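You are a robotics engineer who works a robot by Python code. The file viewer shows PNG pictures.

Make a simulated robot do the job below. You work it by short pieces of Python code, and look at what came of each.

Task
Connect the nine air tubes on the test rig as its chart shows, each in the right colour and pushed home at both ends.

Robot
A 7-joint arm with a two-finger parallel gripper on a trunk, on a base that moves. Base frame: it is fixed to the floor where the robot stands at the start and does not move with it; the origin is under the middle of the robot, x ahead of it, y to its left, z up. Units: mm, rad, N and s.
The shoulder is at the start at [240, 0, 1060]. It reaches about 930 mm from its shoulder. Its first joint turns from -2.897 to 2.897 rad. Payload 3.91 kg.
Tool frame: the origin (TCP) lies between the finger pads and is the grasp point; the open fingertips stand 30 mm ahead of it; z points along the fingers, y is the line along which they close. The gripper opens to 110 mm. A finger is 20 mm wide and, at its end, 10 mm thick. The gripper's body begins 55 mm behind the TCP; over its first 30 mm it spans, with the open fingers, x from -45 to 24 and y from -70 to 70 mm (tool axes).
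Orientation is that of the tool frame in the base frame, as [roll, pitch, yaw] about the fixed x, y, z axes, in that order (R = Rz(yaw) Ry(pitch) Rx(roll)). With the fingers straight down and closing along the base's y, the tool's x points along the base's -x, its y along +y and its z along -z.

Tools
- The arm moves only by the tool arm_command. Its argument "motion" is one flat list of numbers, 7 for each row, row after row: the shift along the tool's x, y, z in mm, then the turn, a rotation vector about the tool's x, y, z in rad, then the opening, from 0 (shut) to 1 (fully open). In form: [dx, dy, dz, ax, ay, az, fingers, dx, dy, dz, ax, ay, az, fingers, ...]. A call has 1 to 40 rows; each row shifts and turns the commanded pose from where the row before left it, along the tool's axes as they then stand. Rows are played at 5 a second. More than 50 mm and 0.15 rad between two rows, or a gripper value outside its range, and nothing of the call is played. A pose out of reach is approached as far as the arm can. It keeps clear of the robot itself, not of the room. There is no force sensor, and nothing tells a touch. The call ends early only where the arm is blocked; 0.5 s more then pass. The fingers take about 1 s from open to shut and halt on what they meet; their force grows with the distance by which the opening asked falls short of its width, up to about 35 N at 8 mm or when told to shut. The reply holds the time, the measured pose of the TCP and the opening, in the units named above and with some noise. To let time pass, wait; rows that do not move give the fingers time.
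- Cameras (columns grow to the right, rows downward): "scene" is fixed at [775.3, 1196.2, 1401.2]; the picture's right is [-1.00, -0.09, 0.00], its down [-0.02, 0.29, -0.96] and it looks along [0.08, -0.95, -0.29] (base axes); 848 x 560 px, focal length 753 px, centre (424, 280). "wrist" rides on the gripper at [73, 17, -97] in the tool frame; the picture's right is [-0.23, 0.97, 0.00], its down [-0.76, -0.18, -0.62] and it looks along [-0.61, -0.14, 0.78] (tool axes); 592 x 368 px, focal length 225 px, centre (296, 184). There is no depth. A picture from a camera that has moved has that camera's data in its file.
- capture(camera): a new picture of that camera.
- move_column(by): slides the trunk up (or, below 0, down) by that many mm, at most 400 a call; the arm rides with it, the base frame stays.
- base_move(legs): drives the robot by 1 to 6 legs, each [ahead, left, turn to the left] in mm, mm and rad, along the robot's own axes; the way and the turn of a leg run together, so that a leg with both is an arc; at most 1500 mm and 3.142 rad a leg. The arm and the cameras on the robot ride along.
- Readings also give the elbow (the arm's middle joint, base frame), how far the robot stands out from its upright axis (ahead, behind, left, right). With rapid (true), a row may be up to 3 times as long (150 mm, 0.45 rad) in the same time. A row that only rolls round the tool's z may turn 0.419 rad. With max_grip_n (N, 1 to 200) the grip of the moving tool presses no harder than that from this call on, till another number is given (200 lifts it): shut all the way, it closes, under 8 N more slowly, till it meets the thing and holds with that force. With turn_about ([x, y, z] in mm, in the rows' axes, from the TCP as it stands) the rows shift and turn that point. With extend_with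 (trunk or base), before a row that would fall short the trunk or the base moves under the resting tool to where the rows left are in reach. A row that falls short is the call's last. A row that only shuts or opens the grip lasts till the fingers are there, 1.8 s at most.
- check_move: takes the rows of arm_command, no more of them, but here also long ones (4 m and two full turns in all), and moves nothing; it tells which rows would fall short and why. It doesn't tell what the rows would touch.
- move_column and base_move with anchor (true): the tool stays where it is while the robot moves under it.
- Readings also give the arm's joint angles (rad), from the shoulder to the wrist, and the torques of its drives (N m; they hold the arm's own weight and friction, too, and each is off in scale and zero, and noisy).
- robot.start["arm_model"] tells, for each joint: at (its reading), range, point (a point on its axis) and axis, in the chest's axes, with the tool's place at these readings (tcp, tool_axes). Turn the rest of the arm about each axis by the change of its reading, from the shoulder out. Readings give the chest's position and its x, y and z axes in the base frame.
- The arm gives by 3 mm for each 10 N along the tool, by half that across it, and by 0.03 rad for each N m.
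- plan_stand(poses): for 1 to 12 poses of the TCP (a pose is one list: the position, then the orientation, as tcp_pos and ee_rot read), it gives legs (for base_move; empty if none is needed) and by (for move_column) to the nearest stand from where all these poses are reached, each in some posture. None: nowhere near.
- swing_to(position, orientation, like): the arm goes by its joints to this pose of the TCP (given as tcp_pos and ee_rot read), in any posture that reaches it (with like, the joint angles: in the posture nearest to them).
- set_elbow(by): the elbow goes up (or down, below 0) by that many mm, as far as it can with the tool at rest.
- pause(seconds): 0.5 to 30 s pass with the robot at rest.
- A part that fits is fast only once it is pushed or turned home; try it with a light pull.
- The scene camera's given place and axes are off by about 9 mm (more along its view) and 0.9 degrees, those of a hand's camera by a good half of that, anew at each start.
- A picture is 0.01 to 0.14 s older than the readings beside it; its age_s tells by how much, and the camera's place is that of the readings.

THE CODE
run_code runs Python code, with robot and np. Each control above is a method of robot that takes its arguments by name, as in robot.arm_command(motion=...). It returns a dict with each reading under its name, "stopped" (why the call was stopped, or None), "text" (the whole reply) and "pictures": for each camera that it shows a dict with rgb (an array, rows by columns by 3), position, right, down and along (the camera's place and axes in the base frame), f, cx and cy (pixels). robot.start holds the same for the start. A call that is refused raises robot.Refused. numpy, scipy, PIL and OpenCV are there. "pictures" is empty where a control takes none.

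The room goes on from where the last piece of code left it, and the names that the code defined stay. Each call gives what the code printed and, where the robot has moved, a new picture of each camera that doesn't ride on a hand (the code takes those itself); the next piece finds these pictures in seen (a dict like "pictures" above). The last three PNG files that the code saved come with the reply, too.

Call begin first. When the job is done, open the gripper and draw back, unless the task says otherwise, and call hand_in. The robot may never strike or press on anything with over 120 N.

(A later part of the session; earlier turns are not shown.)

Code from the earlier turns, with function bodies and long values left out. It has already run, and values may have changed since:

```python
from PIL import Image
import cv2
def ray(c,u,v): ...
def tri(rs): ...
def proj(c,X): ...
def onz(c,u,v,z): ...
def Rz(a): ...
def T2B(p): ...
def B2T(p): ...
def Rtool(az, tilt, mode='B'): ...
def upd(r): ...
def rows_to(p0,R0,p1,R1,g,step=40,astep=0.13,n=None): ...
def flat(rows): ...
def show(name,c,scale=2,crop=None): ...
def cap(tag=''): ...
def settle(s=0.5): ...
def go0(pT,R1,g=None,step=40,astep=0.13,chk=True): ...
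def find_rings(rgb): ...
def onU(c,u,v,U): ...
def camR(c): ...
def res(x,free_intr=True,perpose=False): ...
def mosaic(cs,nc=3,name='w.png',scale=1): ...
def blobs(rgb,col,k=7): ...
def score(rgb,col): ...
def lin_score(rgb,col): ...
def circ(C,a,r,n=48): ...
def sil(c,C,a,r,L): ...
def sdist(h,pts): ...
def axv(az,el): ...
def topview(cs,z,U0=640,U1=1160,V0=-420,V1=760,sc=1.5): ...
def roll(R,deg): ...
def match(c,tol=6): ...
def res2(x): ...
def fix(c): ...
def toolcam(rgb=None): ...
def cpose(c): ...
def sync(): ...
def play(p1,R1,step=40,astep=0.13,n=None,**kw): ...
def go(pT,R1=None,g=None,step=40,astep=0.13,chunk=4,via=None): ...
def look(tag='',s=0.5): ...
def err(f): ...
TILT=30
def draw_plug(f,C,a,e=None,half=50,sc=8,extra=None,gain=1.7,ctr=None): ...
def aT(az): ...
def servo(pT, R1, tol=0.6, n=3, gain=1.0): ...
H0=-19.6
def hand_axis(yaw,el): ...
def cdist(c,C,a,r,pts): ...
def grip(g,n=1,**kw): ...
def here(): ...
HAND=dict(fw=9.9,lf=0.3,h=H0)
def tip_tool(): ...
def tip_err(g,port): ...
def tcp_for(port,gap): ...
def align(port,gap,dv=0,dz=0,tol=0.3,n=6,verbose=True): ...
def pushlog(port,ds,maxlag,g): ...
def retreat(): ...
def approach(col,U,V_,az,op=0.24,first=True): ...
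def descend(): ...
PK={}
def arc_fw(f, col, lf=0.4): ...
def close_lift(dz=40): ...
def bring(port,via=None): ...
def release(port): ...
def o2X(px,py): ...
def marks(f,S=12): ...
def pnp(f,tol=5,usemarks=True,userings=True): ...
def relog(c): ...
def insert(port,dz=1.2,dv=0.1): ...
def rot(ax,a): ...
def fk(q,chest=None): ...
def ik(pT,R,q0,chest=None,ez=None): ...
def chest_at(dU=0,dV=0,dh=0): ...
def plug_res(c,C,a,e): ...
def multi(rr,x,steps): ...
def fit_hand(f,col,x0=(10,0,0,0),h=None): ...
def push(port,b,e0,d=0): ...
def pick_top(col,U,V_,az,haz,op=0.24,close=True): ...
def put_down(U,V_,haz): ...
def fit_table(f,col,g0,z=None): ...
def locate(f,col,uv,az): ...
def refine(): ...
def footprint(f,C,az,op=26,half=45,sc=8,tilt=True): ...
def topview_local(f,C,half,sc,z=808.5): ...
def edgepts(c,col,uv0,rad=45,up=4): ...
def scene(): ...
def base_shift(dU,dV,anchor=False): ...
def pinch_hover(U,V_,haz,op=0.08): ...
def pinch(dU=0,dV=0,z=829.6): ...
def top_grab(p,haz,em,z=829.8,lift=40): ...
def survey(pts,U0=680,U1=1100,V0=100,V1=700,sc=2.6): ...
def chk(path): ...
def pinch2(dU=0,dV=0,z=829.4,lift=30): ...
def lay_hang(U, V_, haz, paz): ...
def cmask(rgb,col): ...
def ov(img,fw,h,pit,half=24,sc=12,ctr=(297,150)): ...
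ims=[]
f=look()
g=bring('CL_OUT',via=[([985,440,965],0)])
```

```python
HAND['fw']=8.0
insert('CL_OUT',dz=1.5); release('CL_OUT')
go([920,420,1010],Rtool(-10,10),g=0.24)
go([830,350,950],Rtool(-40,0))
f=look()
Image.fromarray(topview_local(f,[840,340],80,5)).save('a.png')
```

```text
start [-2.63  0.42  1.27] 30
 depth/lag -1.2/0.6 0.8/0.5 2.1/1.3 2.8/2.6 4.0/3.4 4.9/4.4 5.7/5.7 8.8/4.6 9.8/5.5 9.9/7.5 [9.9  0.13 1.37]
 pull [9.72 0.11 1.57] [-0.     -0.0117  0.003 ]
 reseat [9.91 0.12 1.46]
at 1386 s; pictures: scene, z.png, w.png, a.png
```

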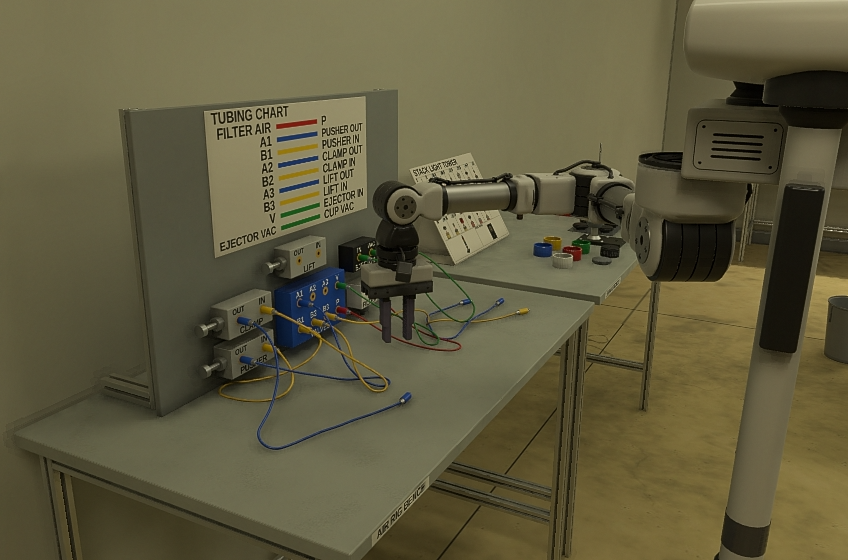

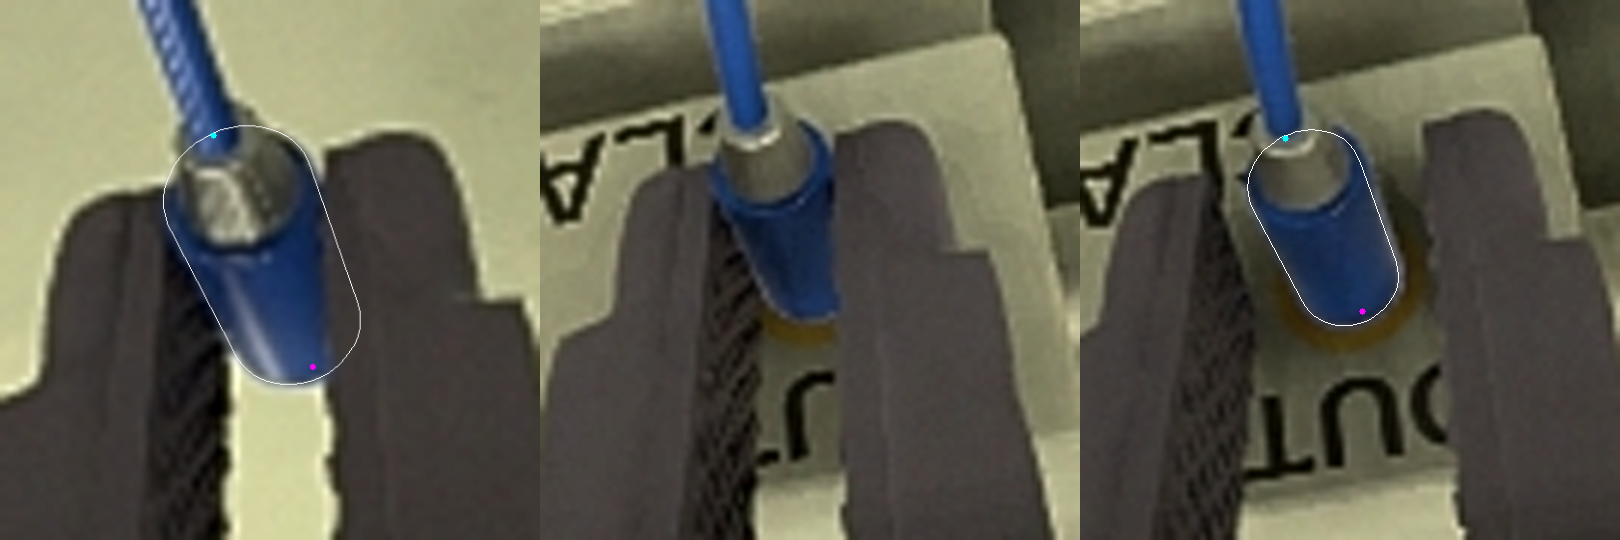

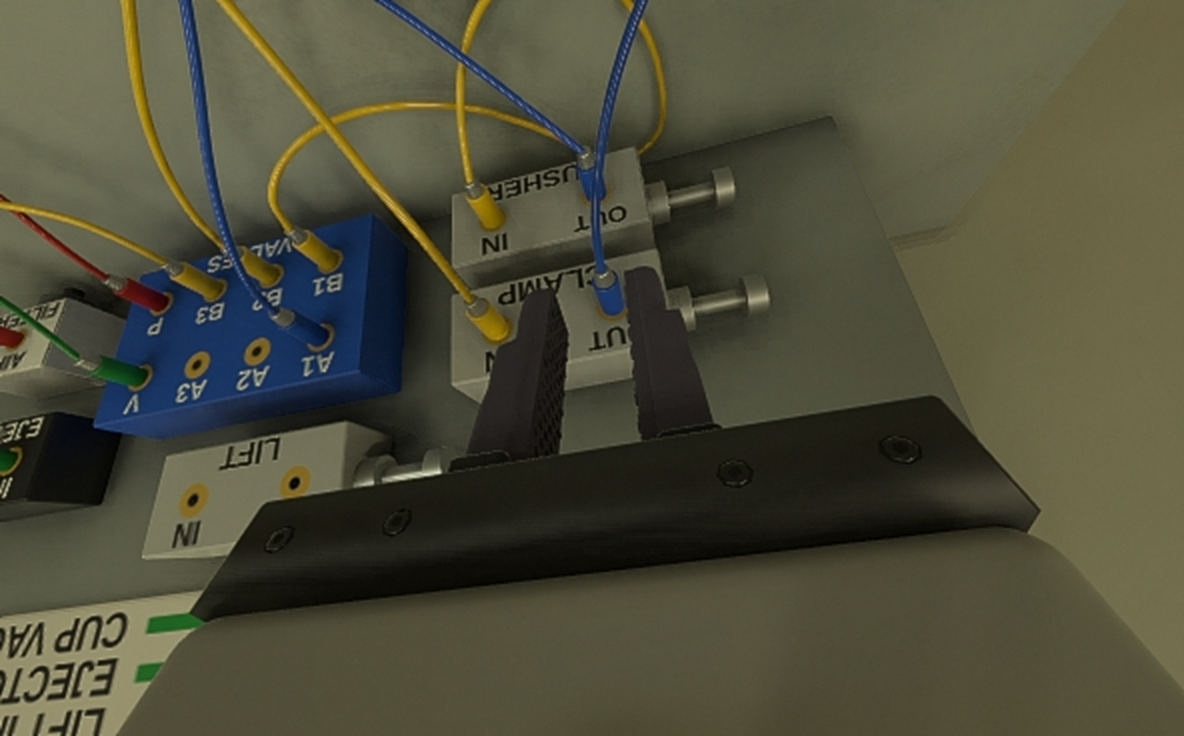

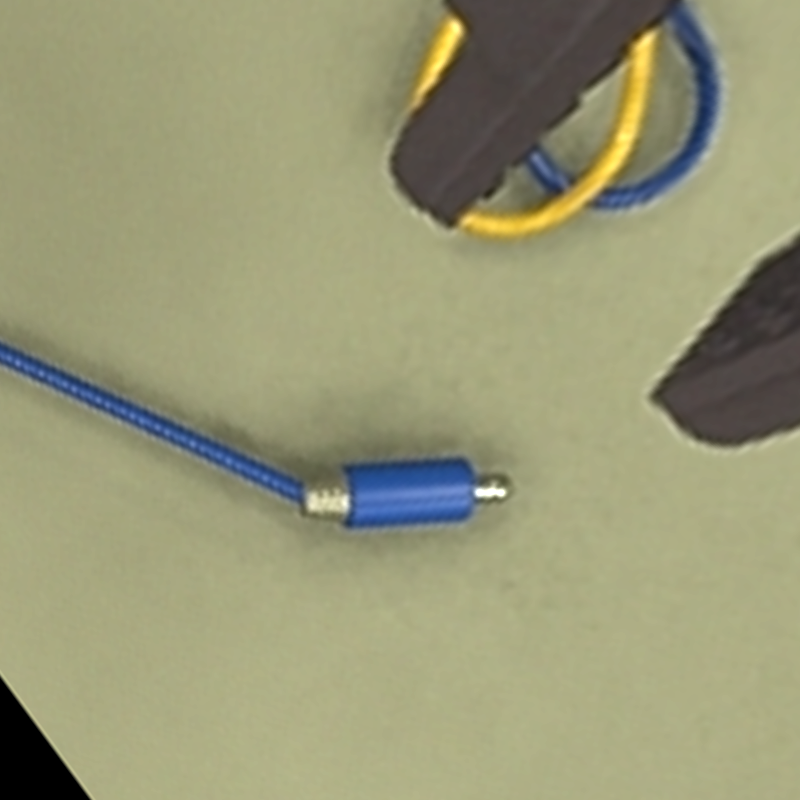

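```python
approach('b',821,338,-87); descend(); refine(); close_lift(60)
go([860,290,950],Rtool(-50,TILT),step=20,astep=0.1)
go([930,220,975],Rtool(-10,TILT),step=20,astep=0.1)
f=look();print(arc_fw(f,'b'),HAND);show('w.png',f)
Image.fromarray(np.hstack([ov(PK['lift']['rgb'],HAND['fw'],H0,0),ov(f['rgb'],HAND['fw'],H0,0)])).save('z.png')
```

```text
hover [821.4 341.6 -86.6   0. ] 0.81 [0.86, 1.546, -1.833, 1.993, 1.203, -1.812, 2.688] [651.1, -123.5, 1143.0]
 low [821.2 339.4 -86.5   0. ] 0.78 [2.06 0.27 0.42]
 near [ 7.73 -0.08 -0.01  0.  ] 0.76 [ 1.69  0.38 -0.92]
 down [6.57 0.33 0.54 0.  ] 0.75 (array([0.46, 1.11, 1.33]), array([-0.0069, -0.003 ,  0.0095]))
 arc 6.69 7.49 7.23 opening 11.5
34.659307188117 {'fw': np.float64(7.226429998191839), 'lf': 0.15, 'h': -19.6}
at 1403 s; pictures: scene, w.png, z.png
```

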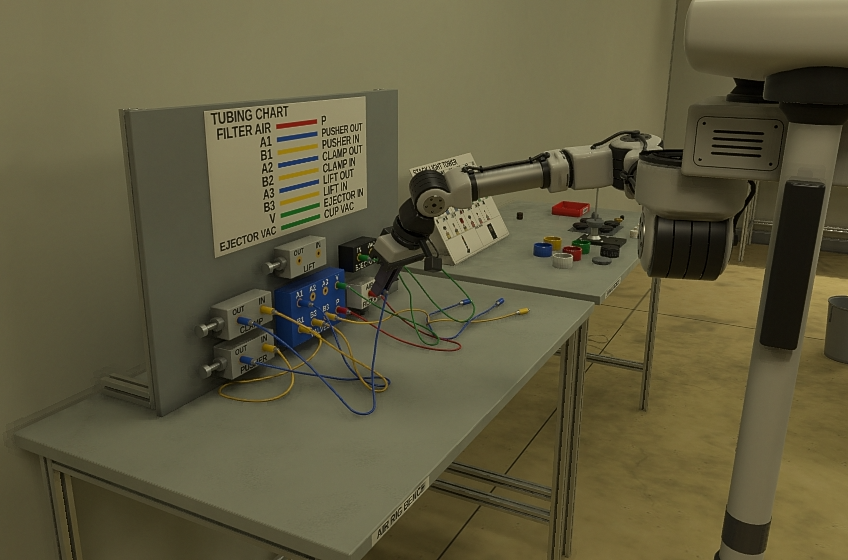

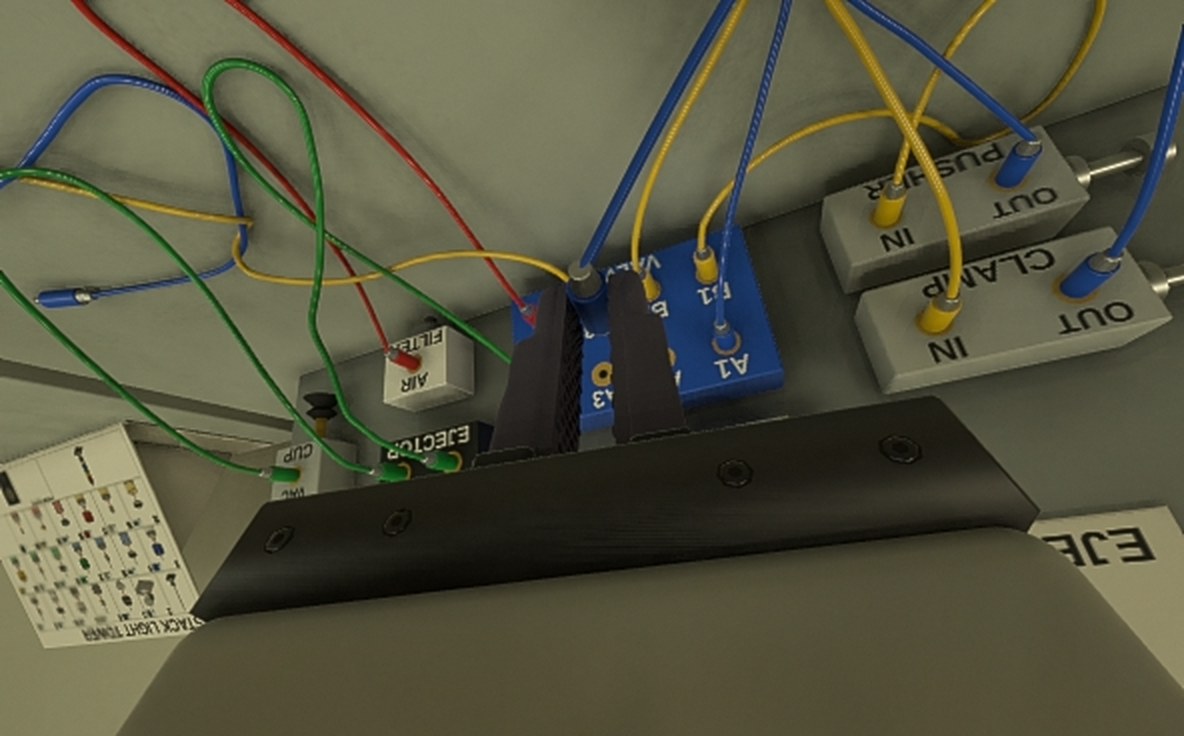

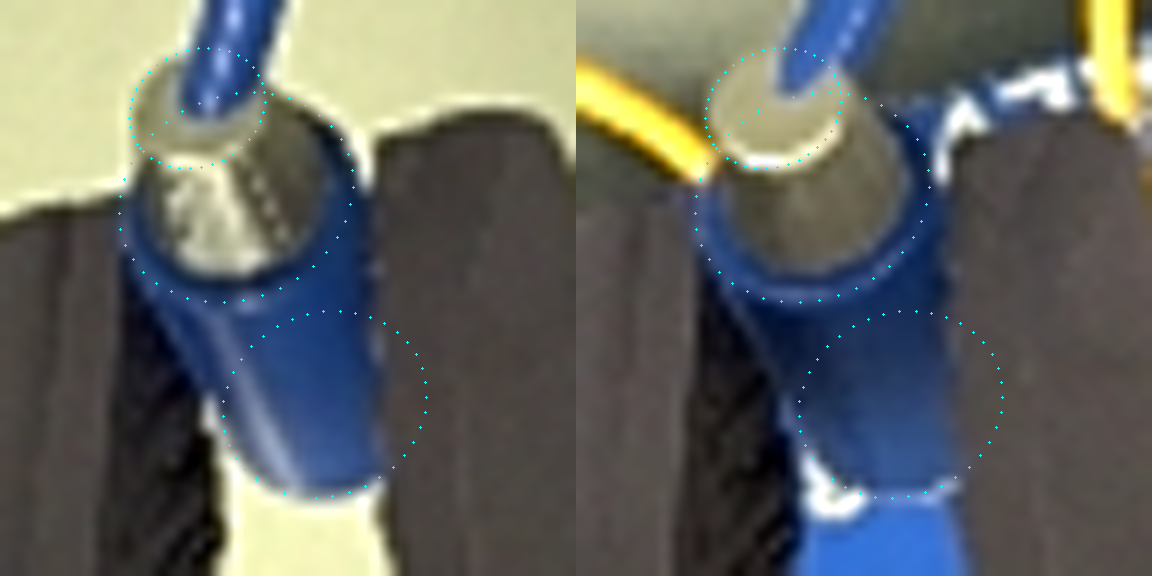

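```python
g=bring('A2',via=[([985,209,955],0)])
```

```text
bring 32 0.047 [] [-10.16   0.81  -0.02] [608.8, -142.8, 1150.2] [0.984, 1.552, -1.677, 1.335, 1.361, -0.977, 0.445]
at 1406 s; pictures: scene, w.png
```

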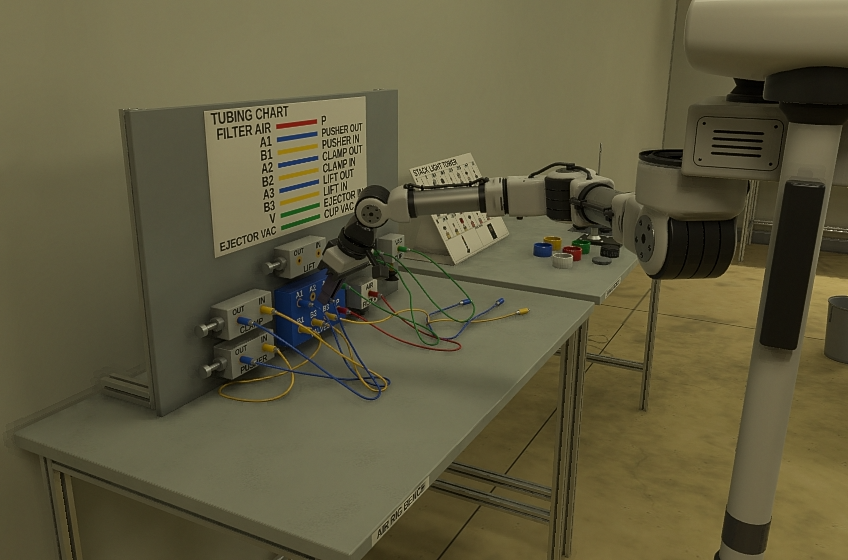

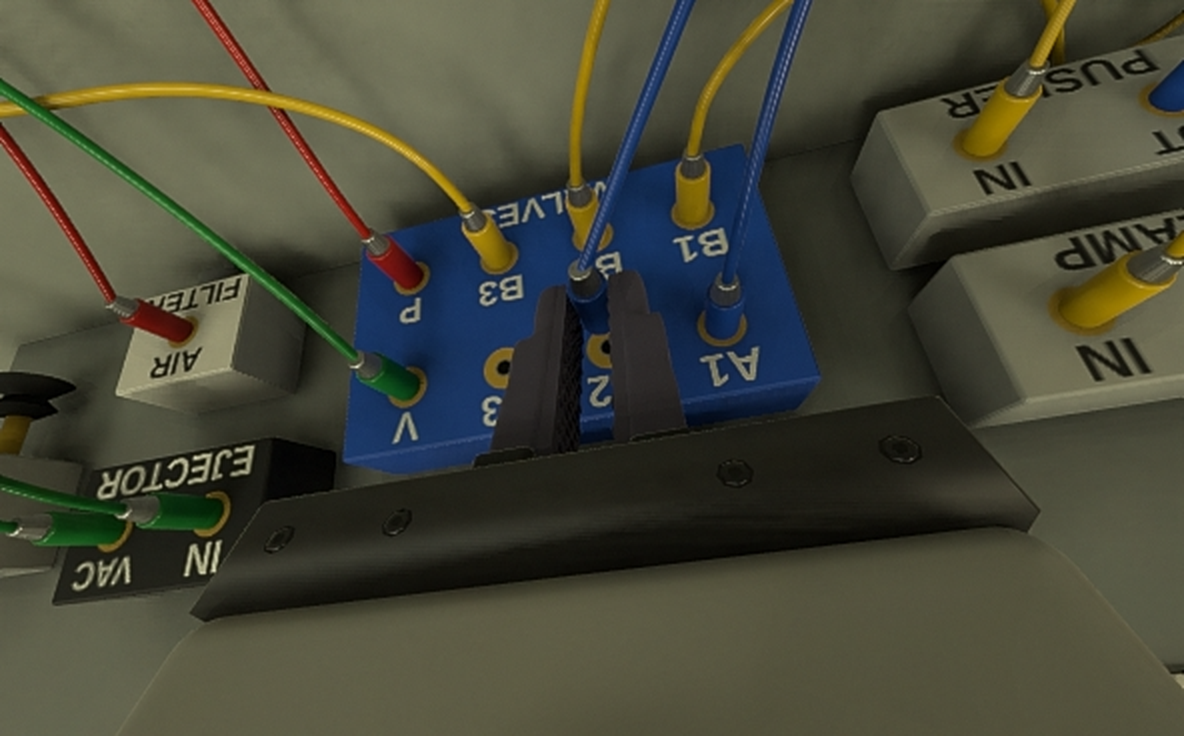

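```python
insert('A2',dz=1.5); release('A2')
```

```text
start [-3.04  0.43  1.68] 33
 depth/lag -0.7/-0.3 0.6/0.4 1.9/1.0 3.1/1.8 4.3/2.6 5.2/3.7 6.0/5.0 9.3/3.7 10.1/4.9 10.1/6.8 [10.11  0.08  1.97]
 pull [9.98 0.1  2.1 ] [-0.0042 -0.0097 -0.002 ]
 reseat [10.11  0.09  1.98]
at 1425 s; pictures: scene, z.png, w.png
```

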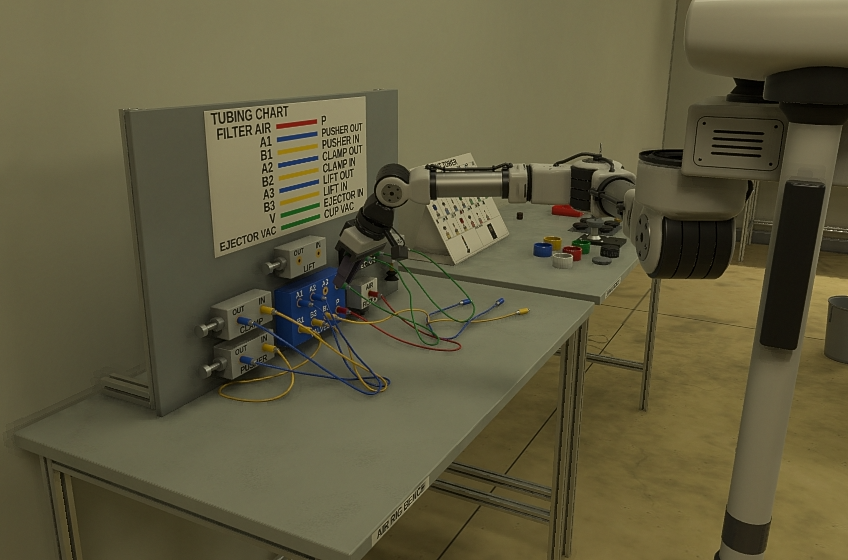

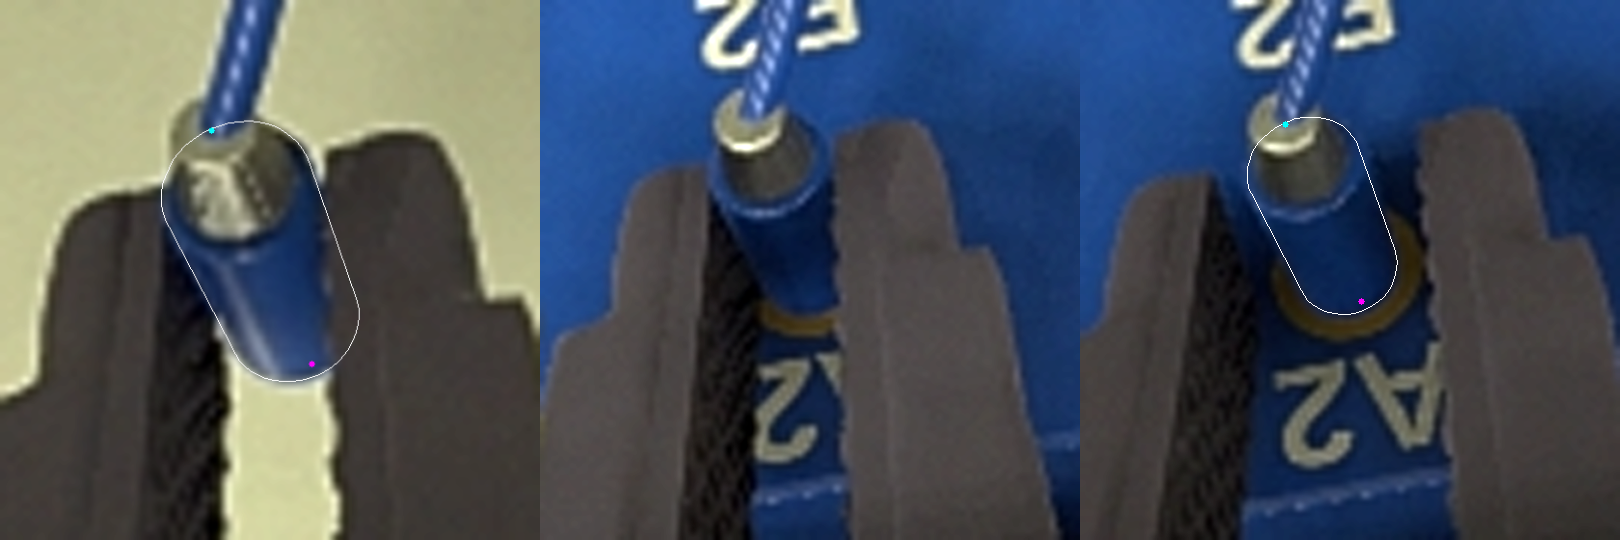

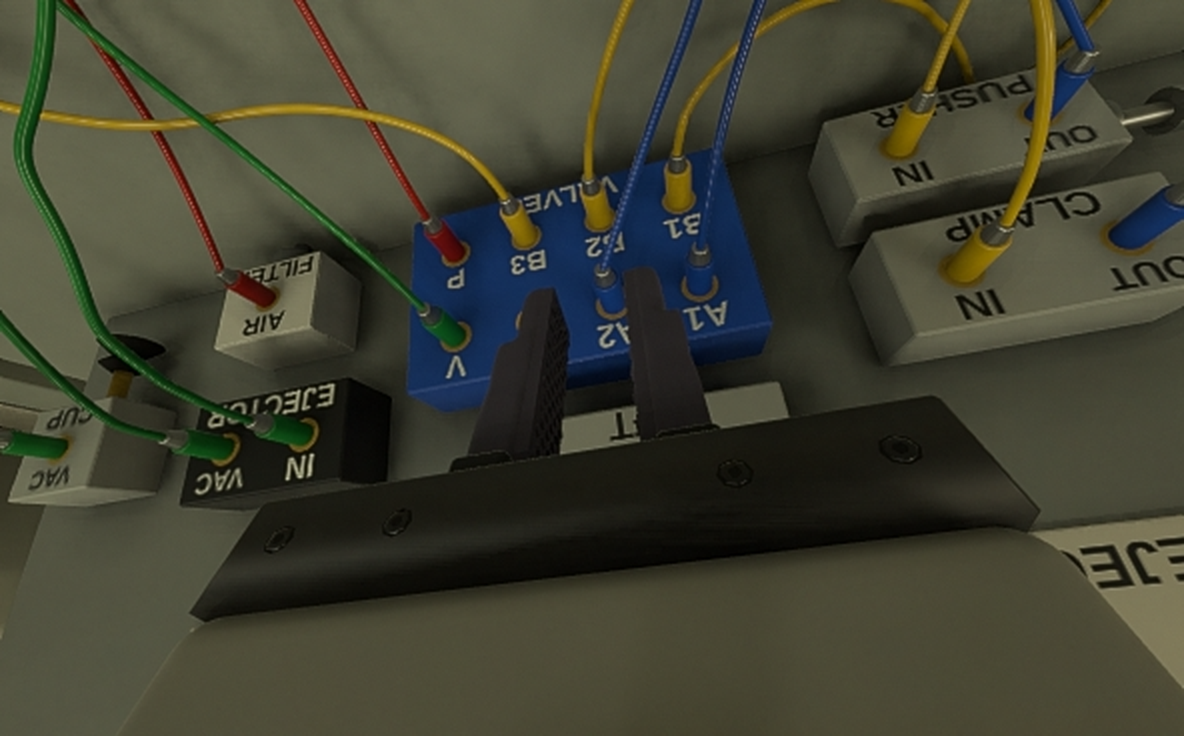

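```python
go([930,220,1040],Rtool(0,10),g=0.24)
go([800,260,1050],Rtool(0,0))
base_shift(80,-240)
fs=survey([[860,60,1030],[950,20,1060],[940,-120,1050],[850,-170,1020]],U0=720,U1=1110,V0=-320,V1=240,sc=2.5)
show('w.png',fs[2])
```

```text
base [218. 140.   0.] -0.389 [ 881.   17. 1051.] [460.3, -398.5, 1239.3] [1.344, 1.805, -1.44, 1.995, 1.833, -1.588, 0.688]
at 1438 s; pictures: scene, top.png, w.png
```

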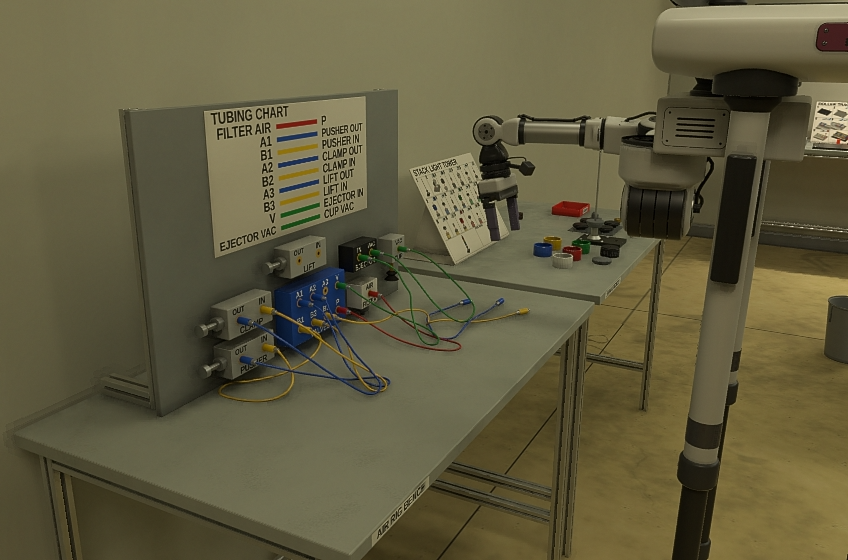

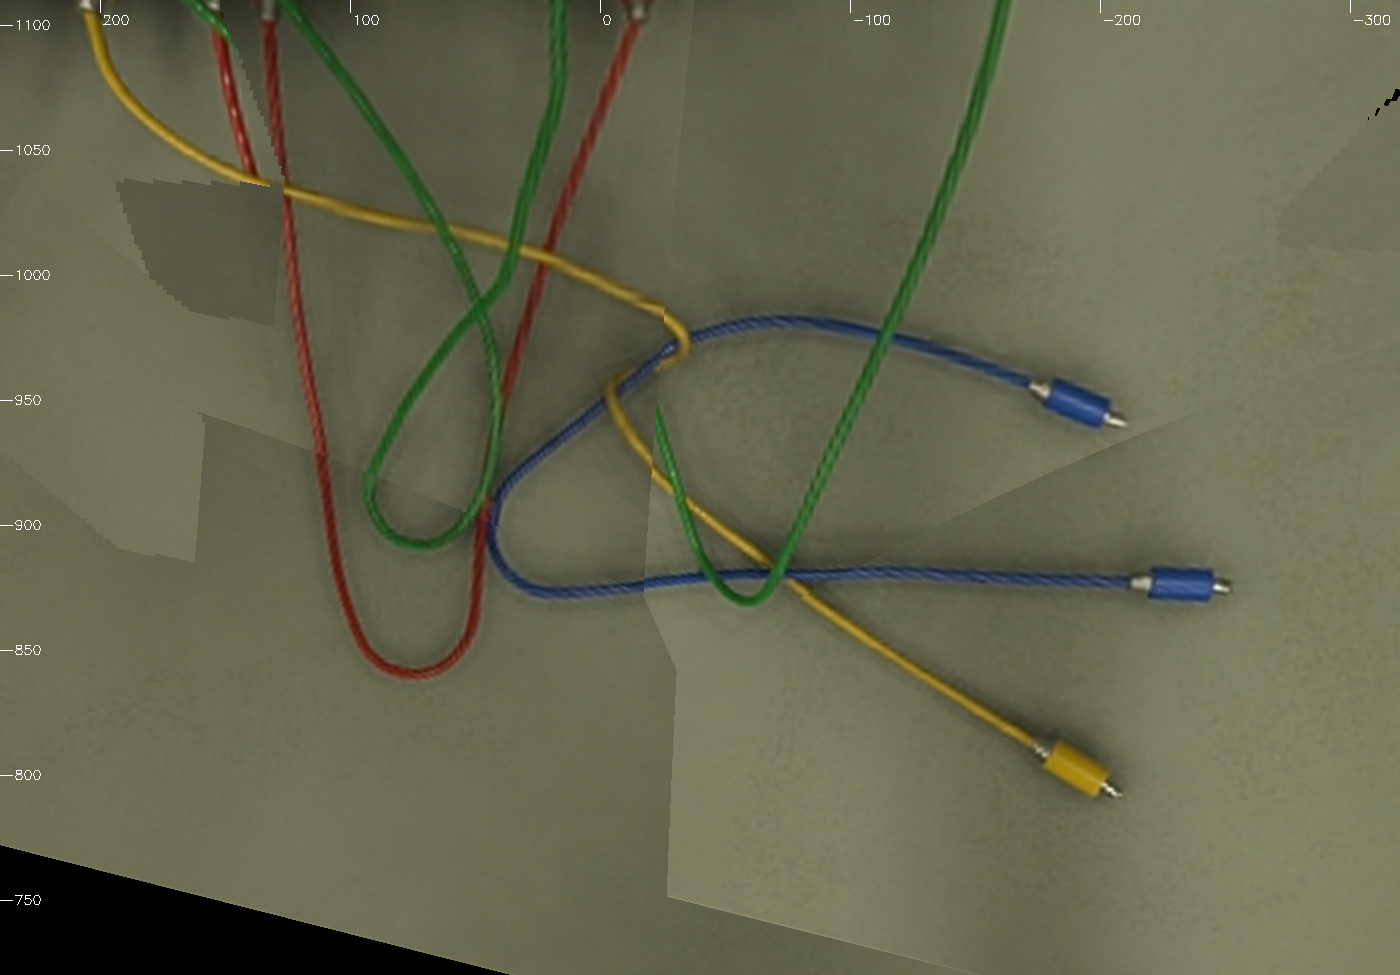

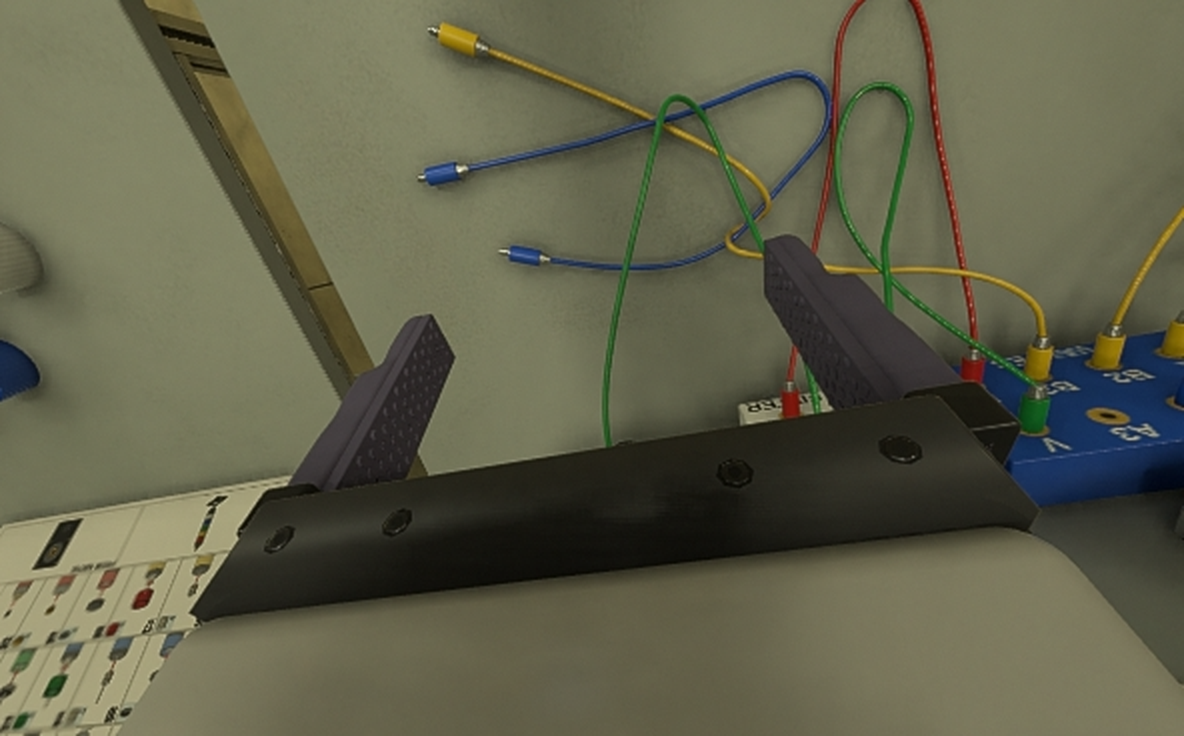

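```python
go([870,-210,950],Rtool(-50,15),g=0.24)
approach('b',877,-232,-91); descend(); refine()
```

```text
hover [ 876.1 -230.7  -93.1    0. ] 0.8 [1.466, 1.573, -1.833, 1.798, 1.028, -1.524, 2.018] [413.2, -403.3, 1150.9]
 low [ 875.  -231.8  -93.5    0. ] 0.79 [-1.66  0.77 -0.07]
 near [ 7.91  0.12 -0.41  0.  ] 0.75 [-1.39  1.99  0.05]
 down [ 6.45  0.2  -0.16  0.  ] 0.7 (array([-1.54,  0.24,  0.85]), array([-0.0049,  0.0018, -0.001 ]))
 refine [ 8.07 -0.02  0.09  0.  ] 0.71
at 1449 s; pictures: scene, z.png, w.png
```

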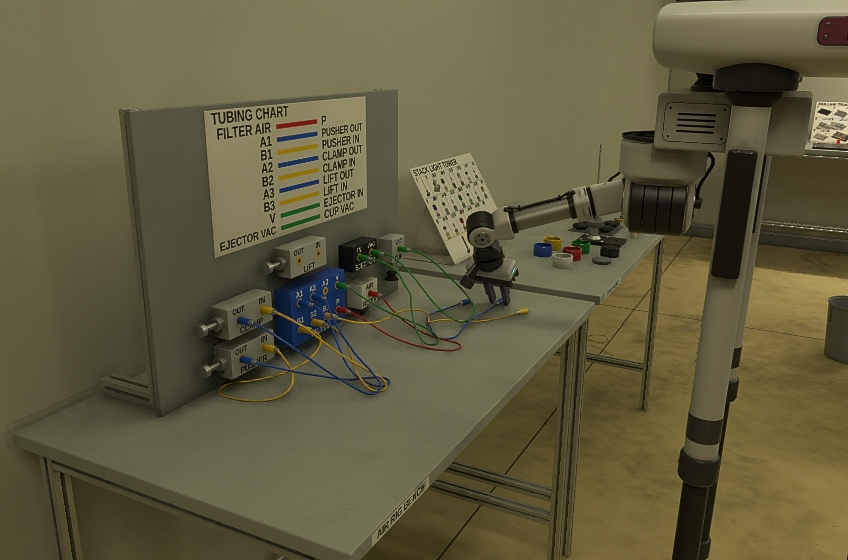

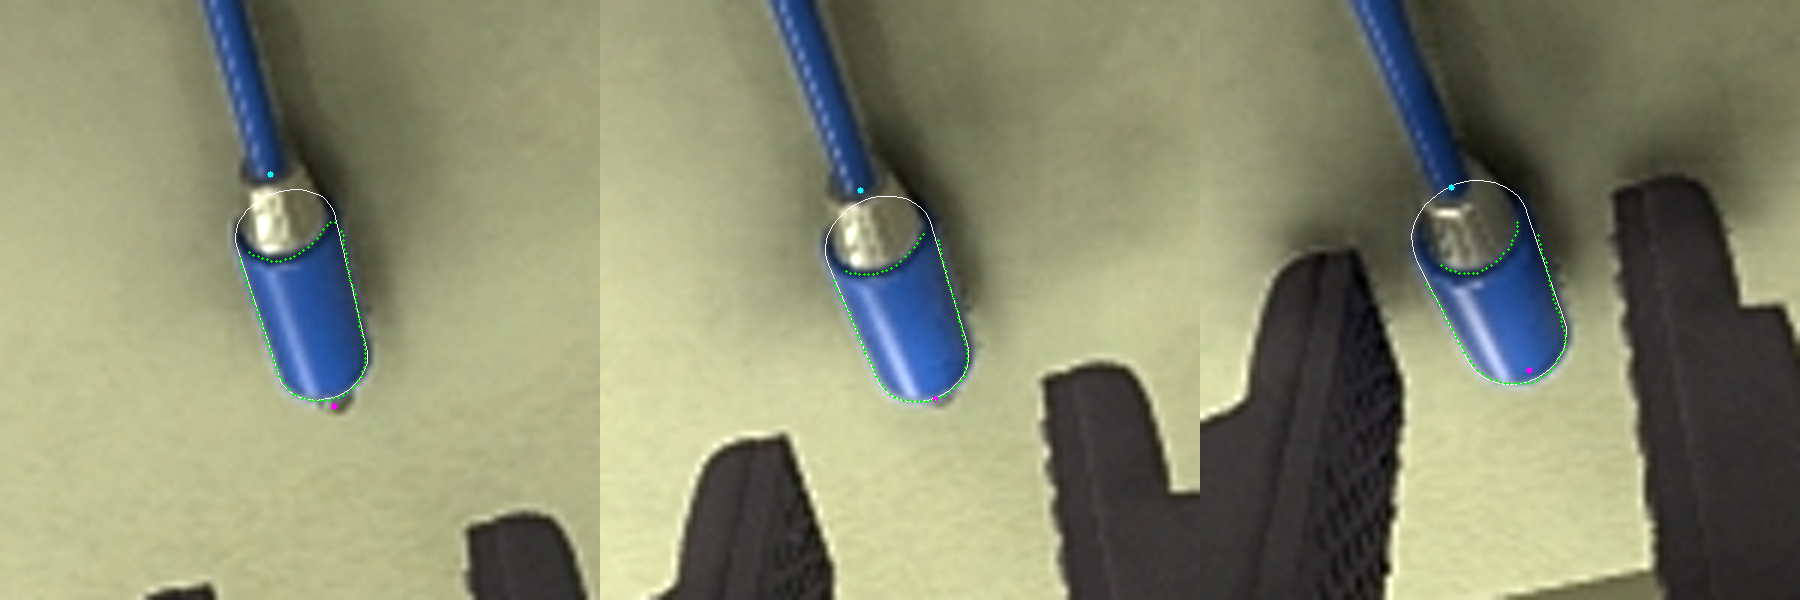

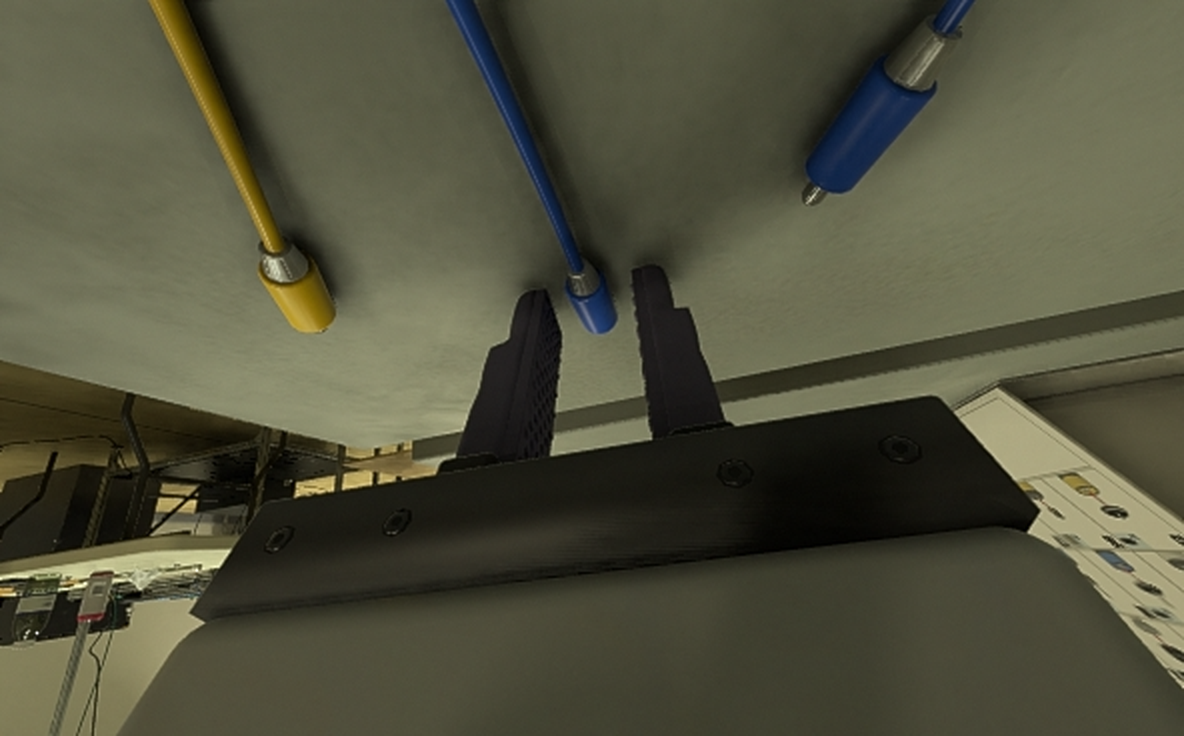

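```python
close_lift(30)
print(chk([([790,-215,860],Rtool(-105,TILT)),([740,-150,870],Rtool(-115,TILT)),([750,-80,950],Rtool(-100,TILT))]))
go([790,-215,860],Rtool(-105,TILT),step=12,astep=0.08)
go([740,-160,872],Rtool(-115,TILT),step=12,astep=0.08)
f=look();show('w.png',f)
Image.fromarray(cv2.resize(scene()['rgb'][240:400,320:600],None,fx=4.5,fy=4.5,interpolation=cv2.INTER_CUBIC)).save('a.png')
```

```text
arc 7.77 8.16 8.18 opening 11.5
every row is in reach
at 1459 s; pictures: scene, z.png, w.png, a.png
```

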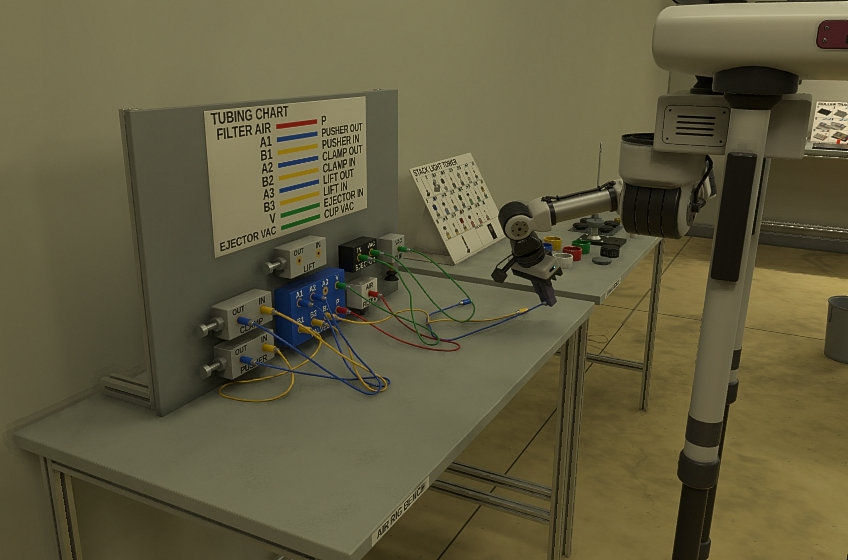

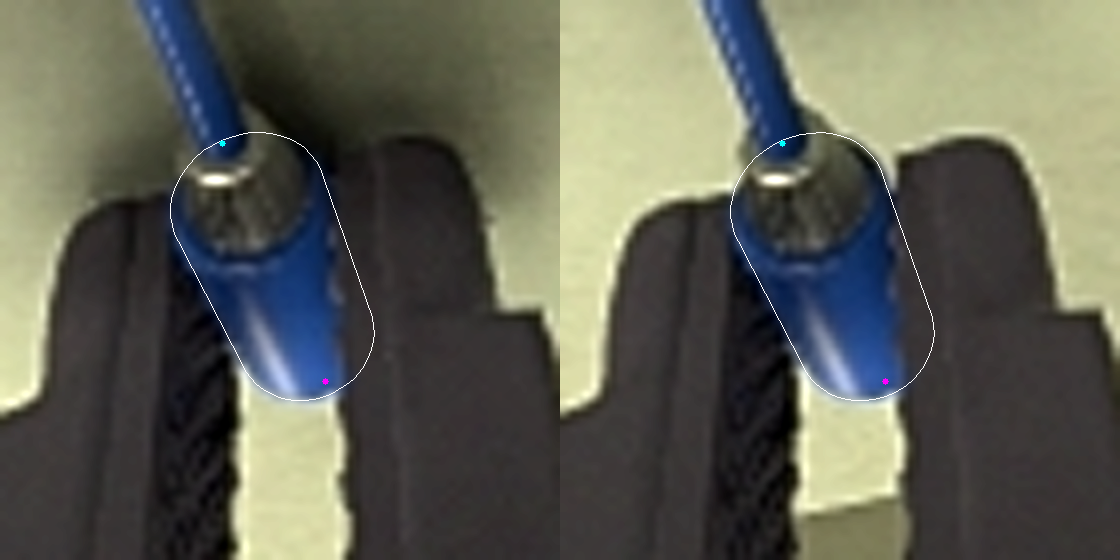

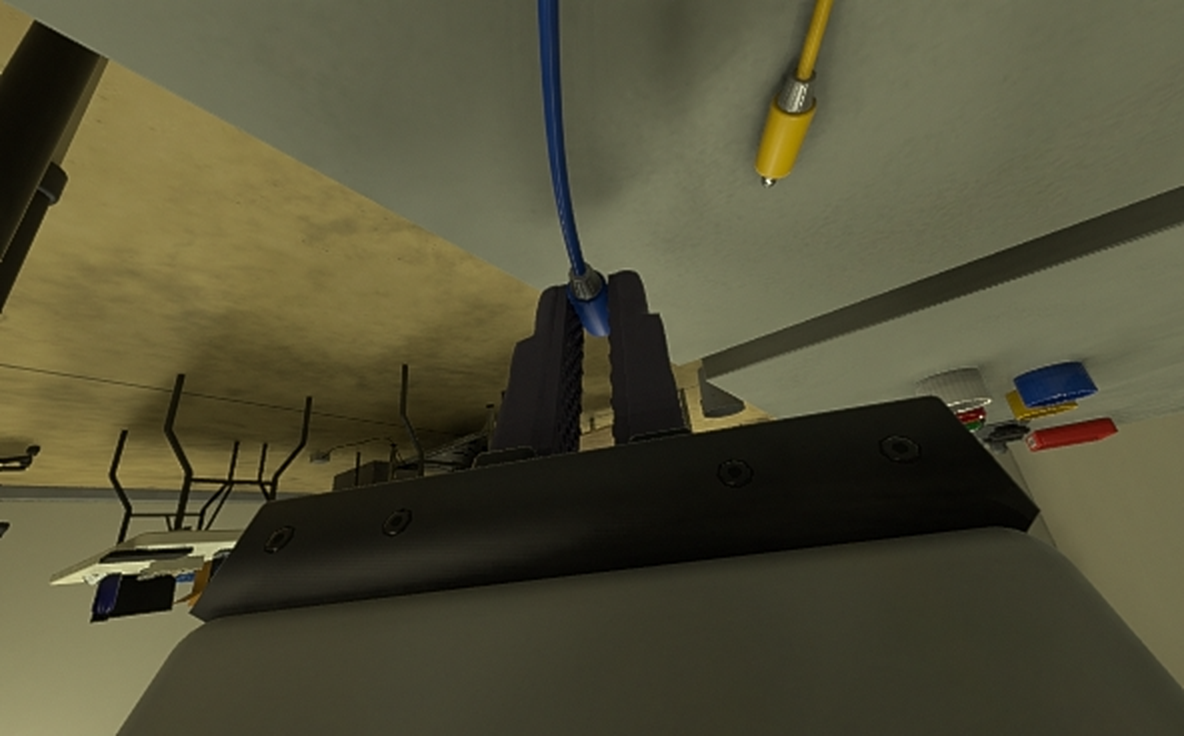

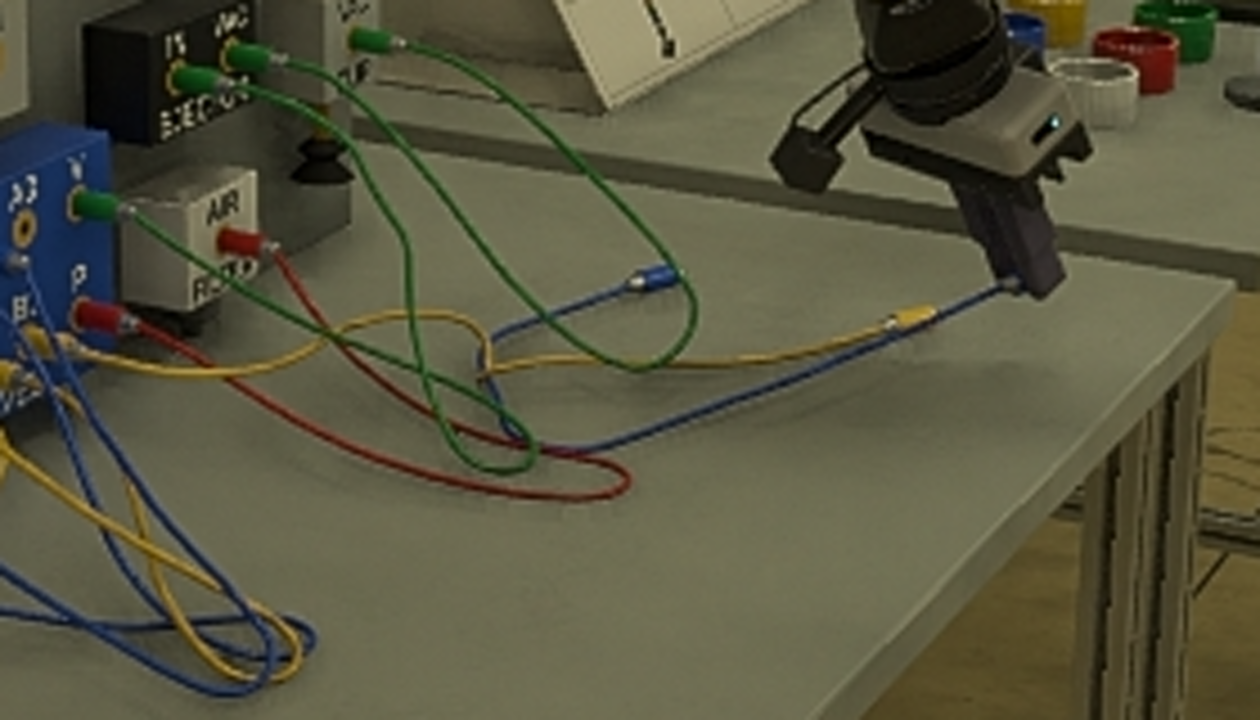

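```python
def sz(): return cv2.resize(scene()['rgb'][230:400,300:580],None,fx=2.9,fy=2.9,interpolation=cv2.INTER_CUBIC)
go([770,-100,960],Rtool(-105,TILT),step=18,astep=0.1)
go([820,10,1020],Rtool(-80,TILT),step=18,astep=0.1);settle();s1=sz()
go([890,140,1040],Rtool(-35,TILT),step=18,astep=0.1);f=look();s2=sz()
show('w.png',f);Image.fromarray(np.hstack([s1,s2])).save('a.png')
```

```text
at 1468 s; pictures: scene, w.png, a.png
```

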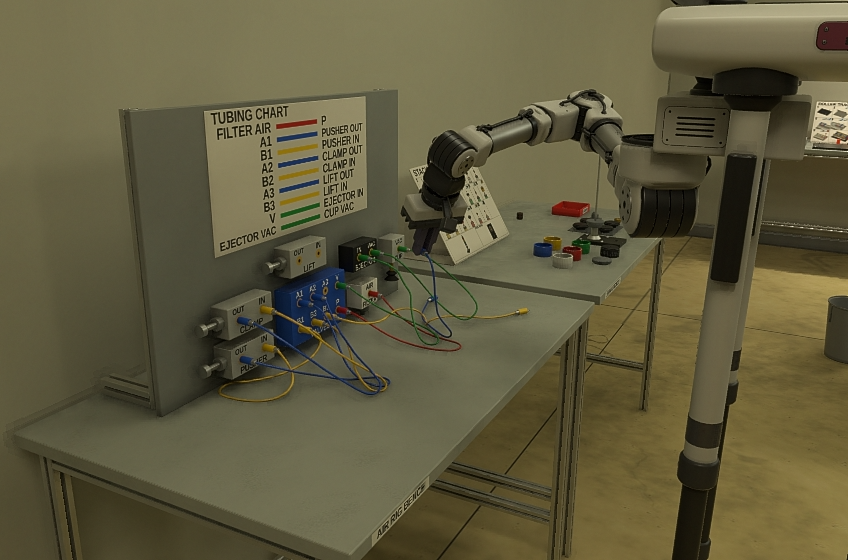

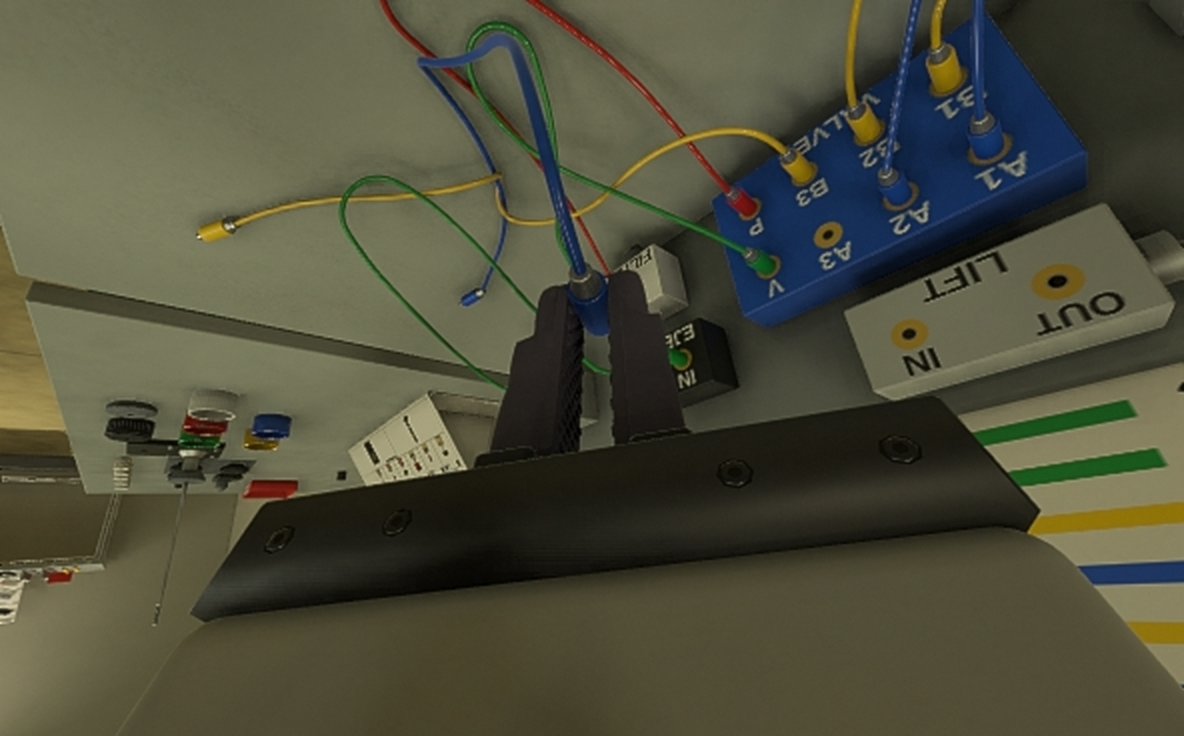

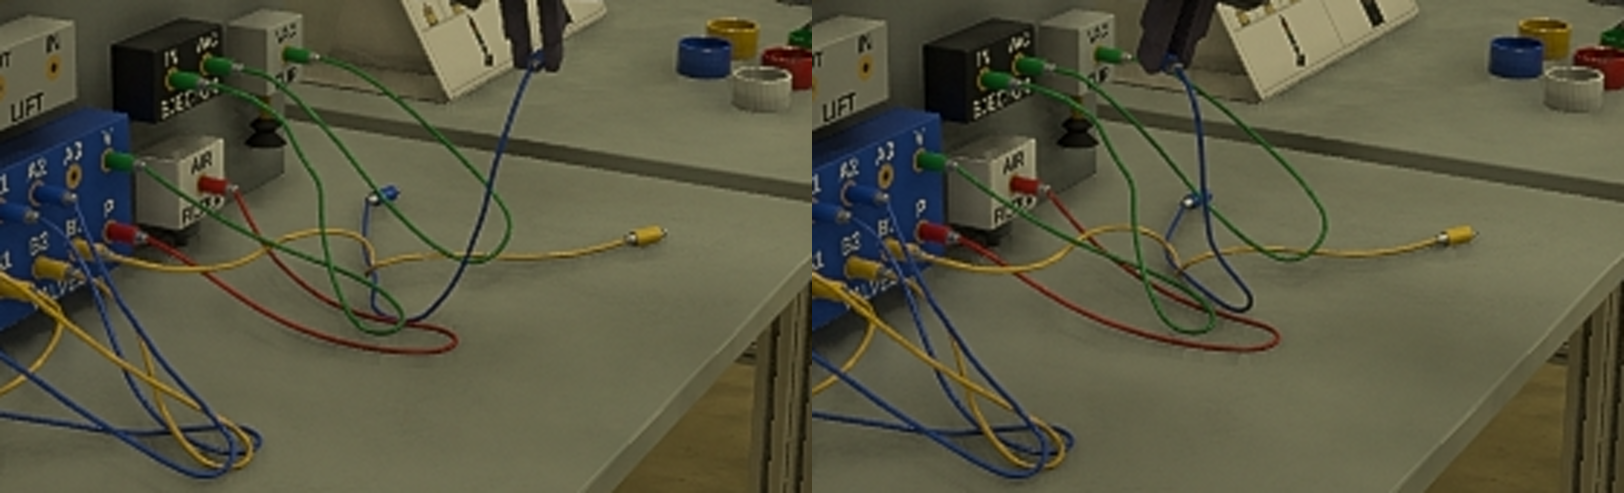

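```python
go([935,175,1000],Rtool(-10,TILT),step=18,astep=0.1);f=look()
g=bring('A3',via=[([985,165,955],0)])
Image.fromarray(np.hstack([ov(PK['lift']['rgb'],HAND['fw'],H0,0),ov(f['rgb'],HAND['fw'],H0,0),ov(g['rgb'],HAND['fw'],H0,0)])).save('z.png')
Image.fromarray(sz()).save('a.png')
```

```text
bring 27 0.04 [] [-12.09   0.78  -0.06] [624.4, -381.1, 1175.6] [0.869, 1.646, -1.747, 1.813, 1.127, -1.11, 1.11]
at 1474 s; pictures: scene, w.png, z.png, a.png
```

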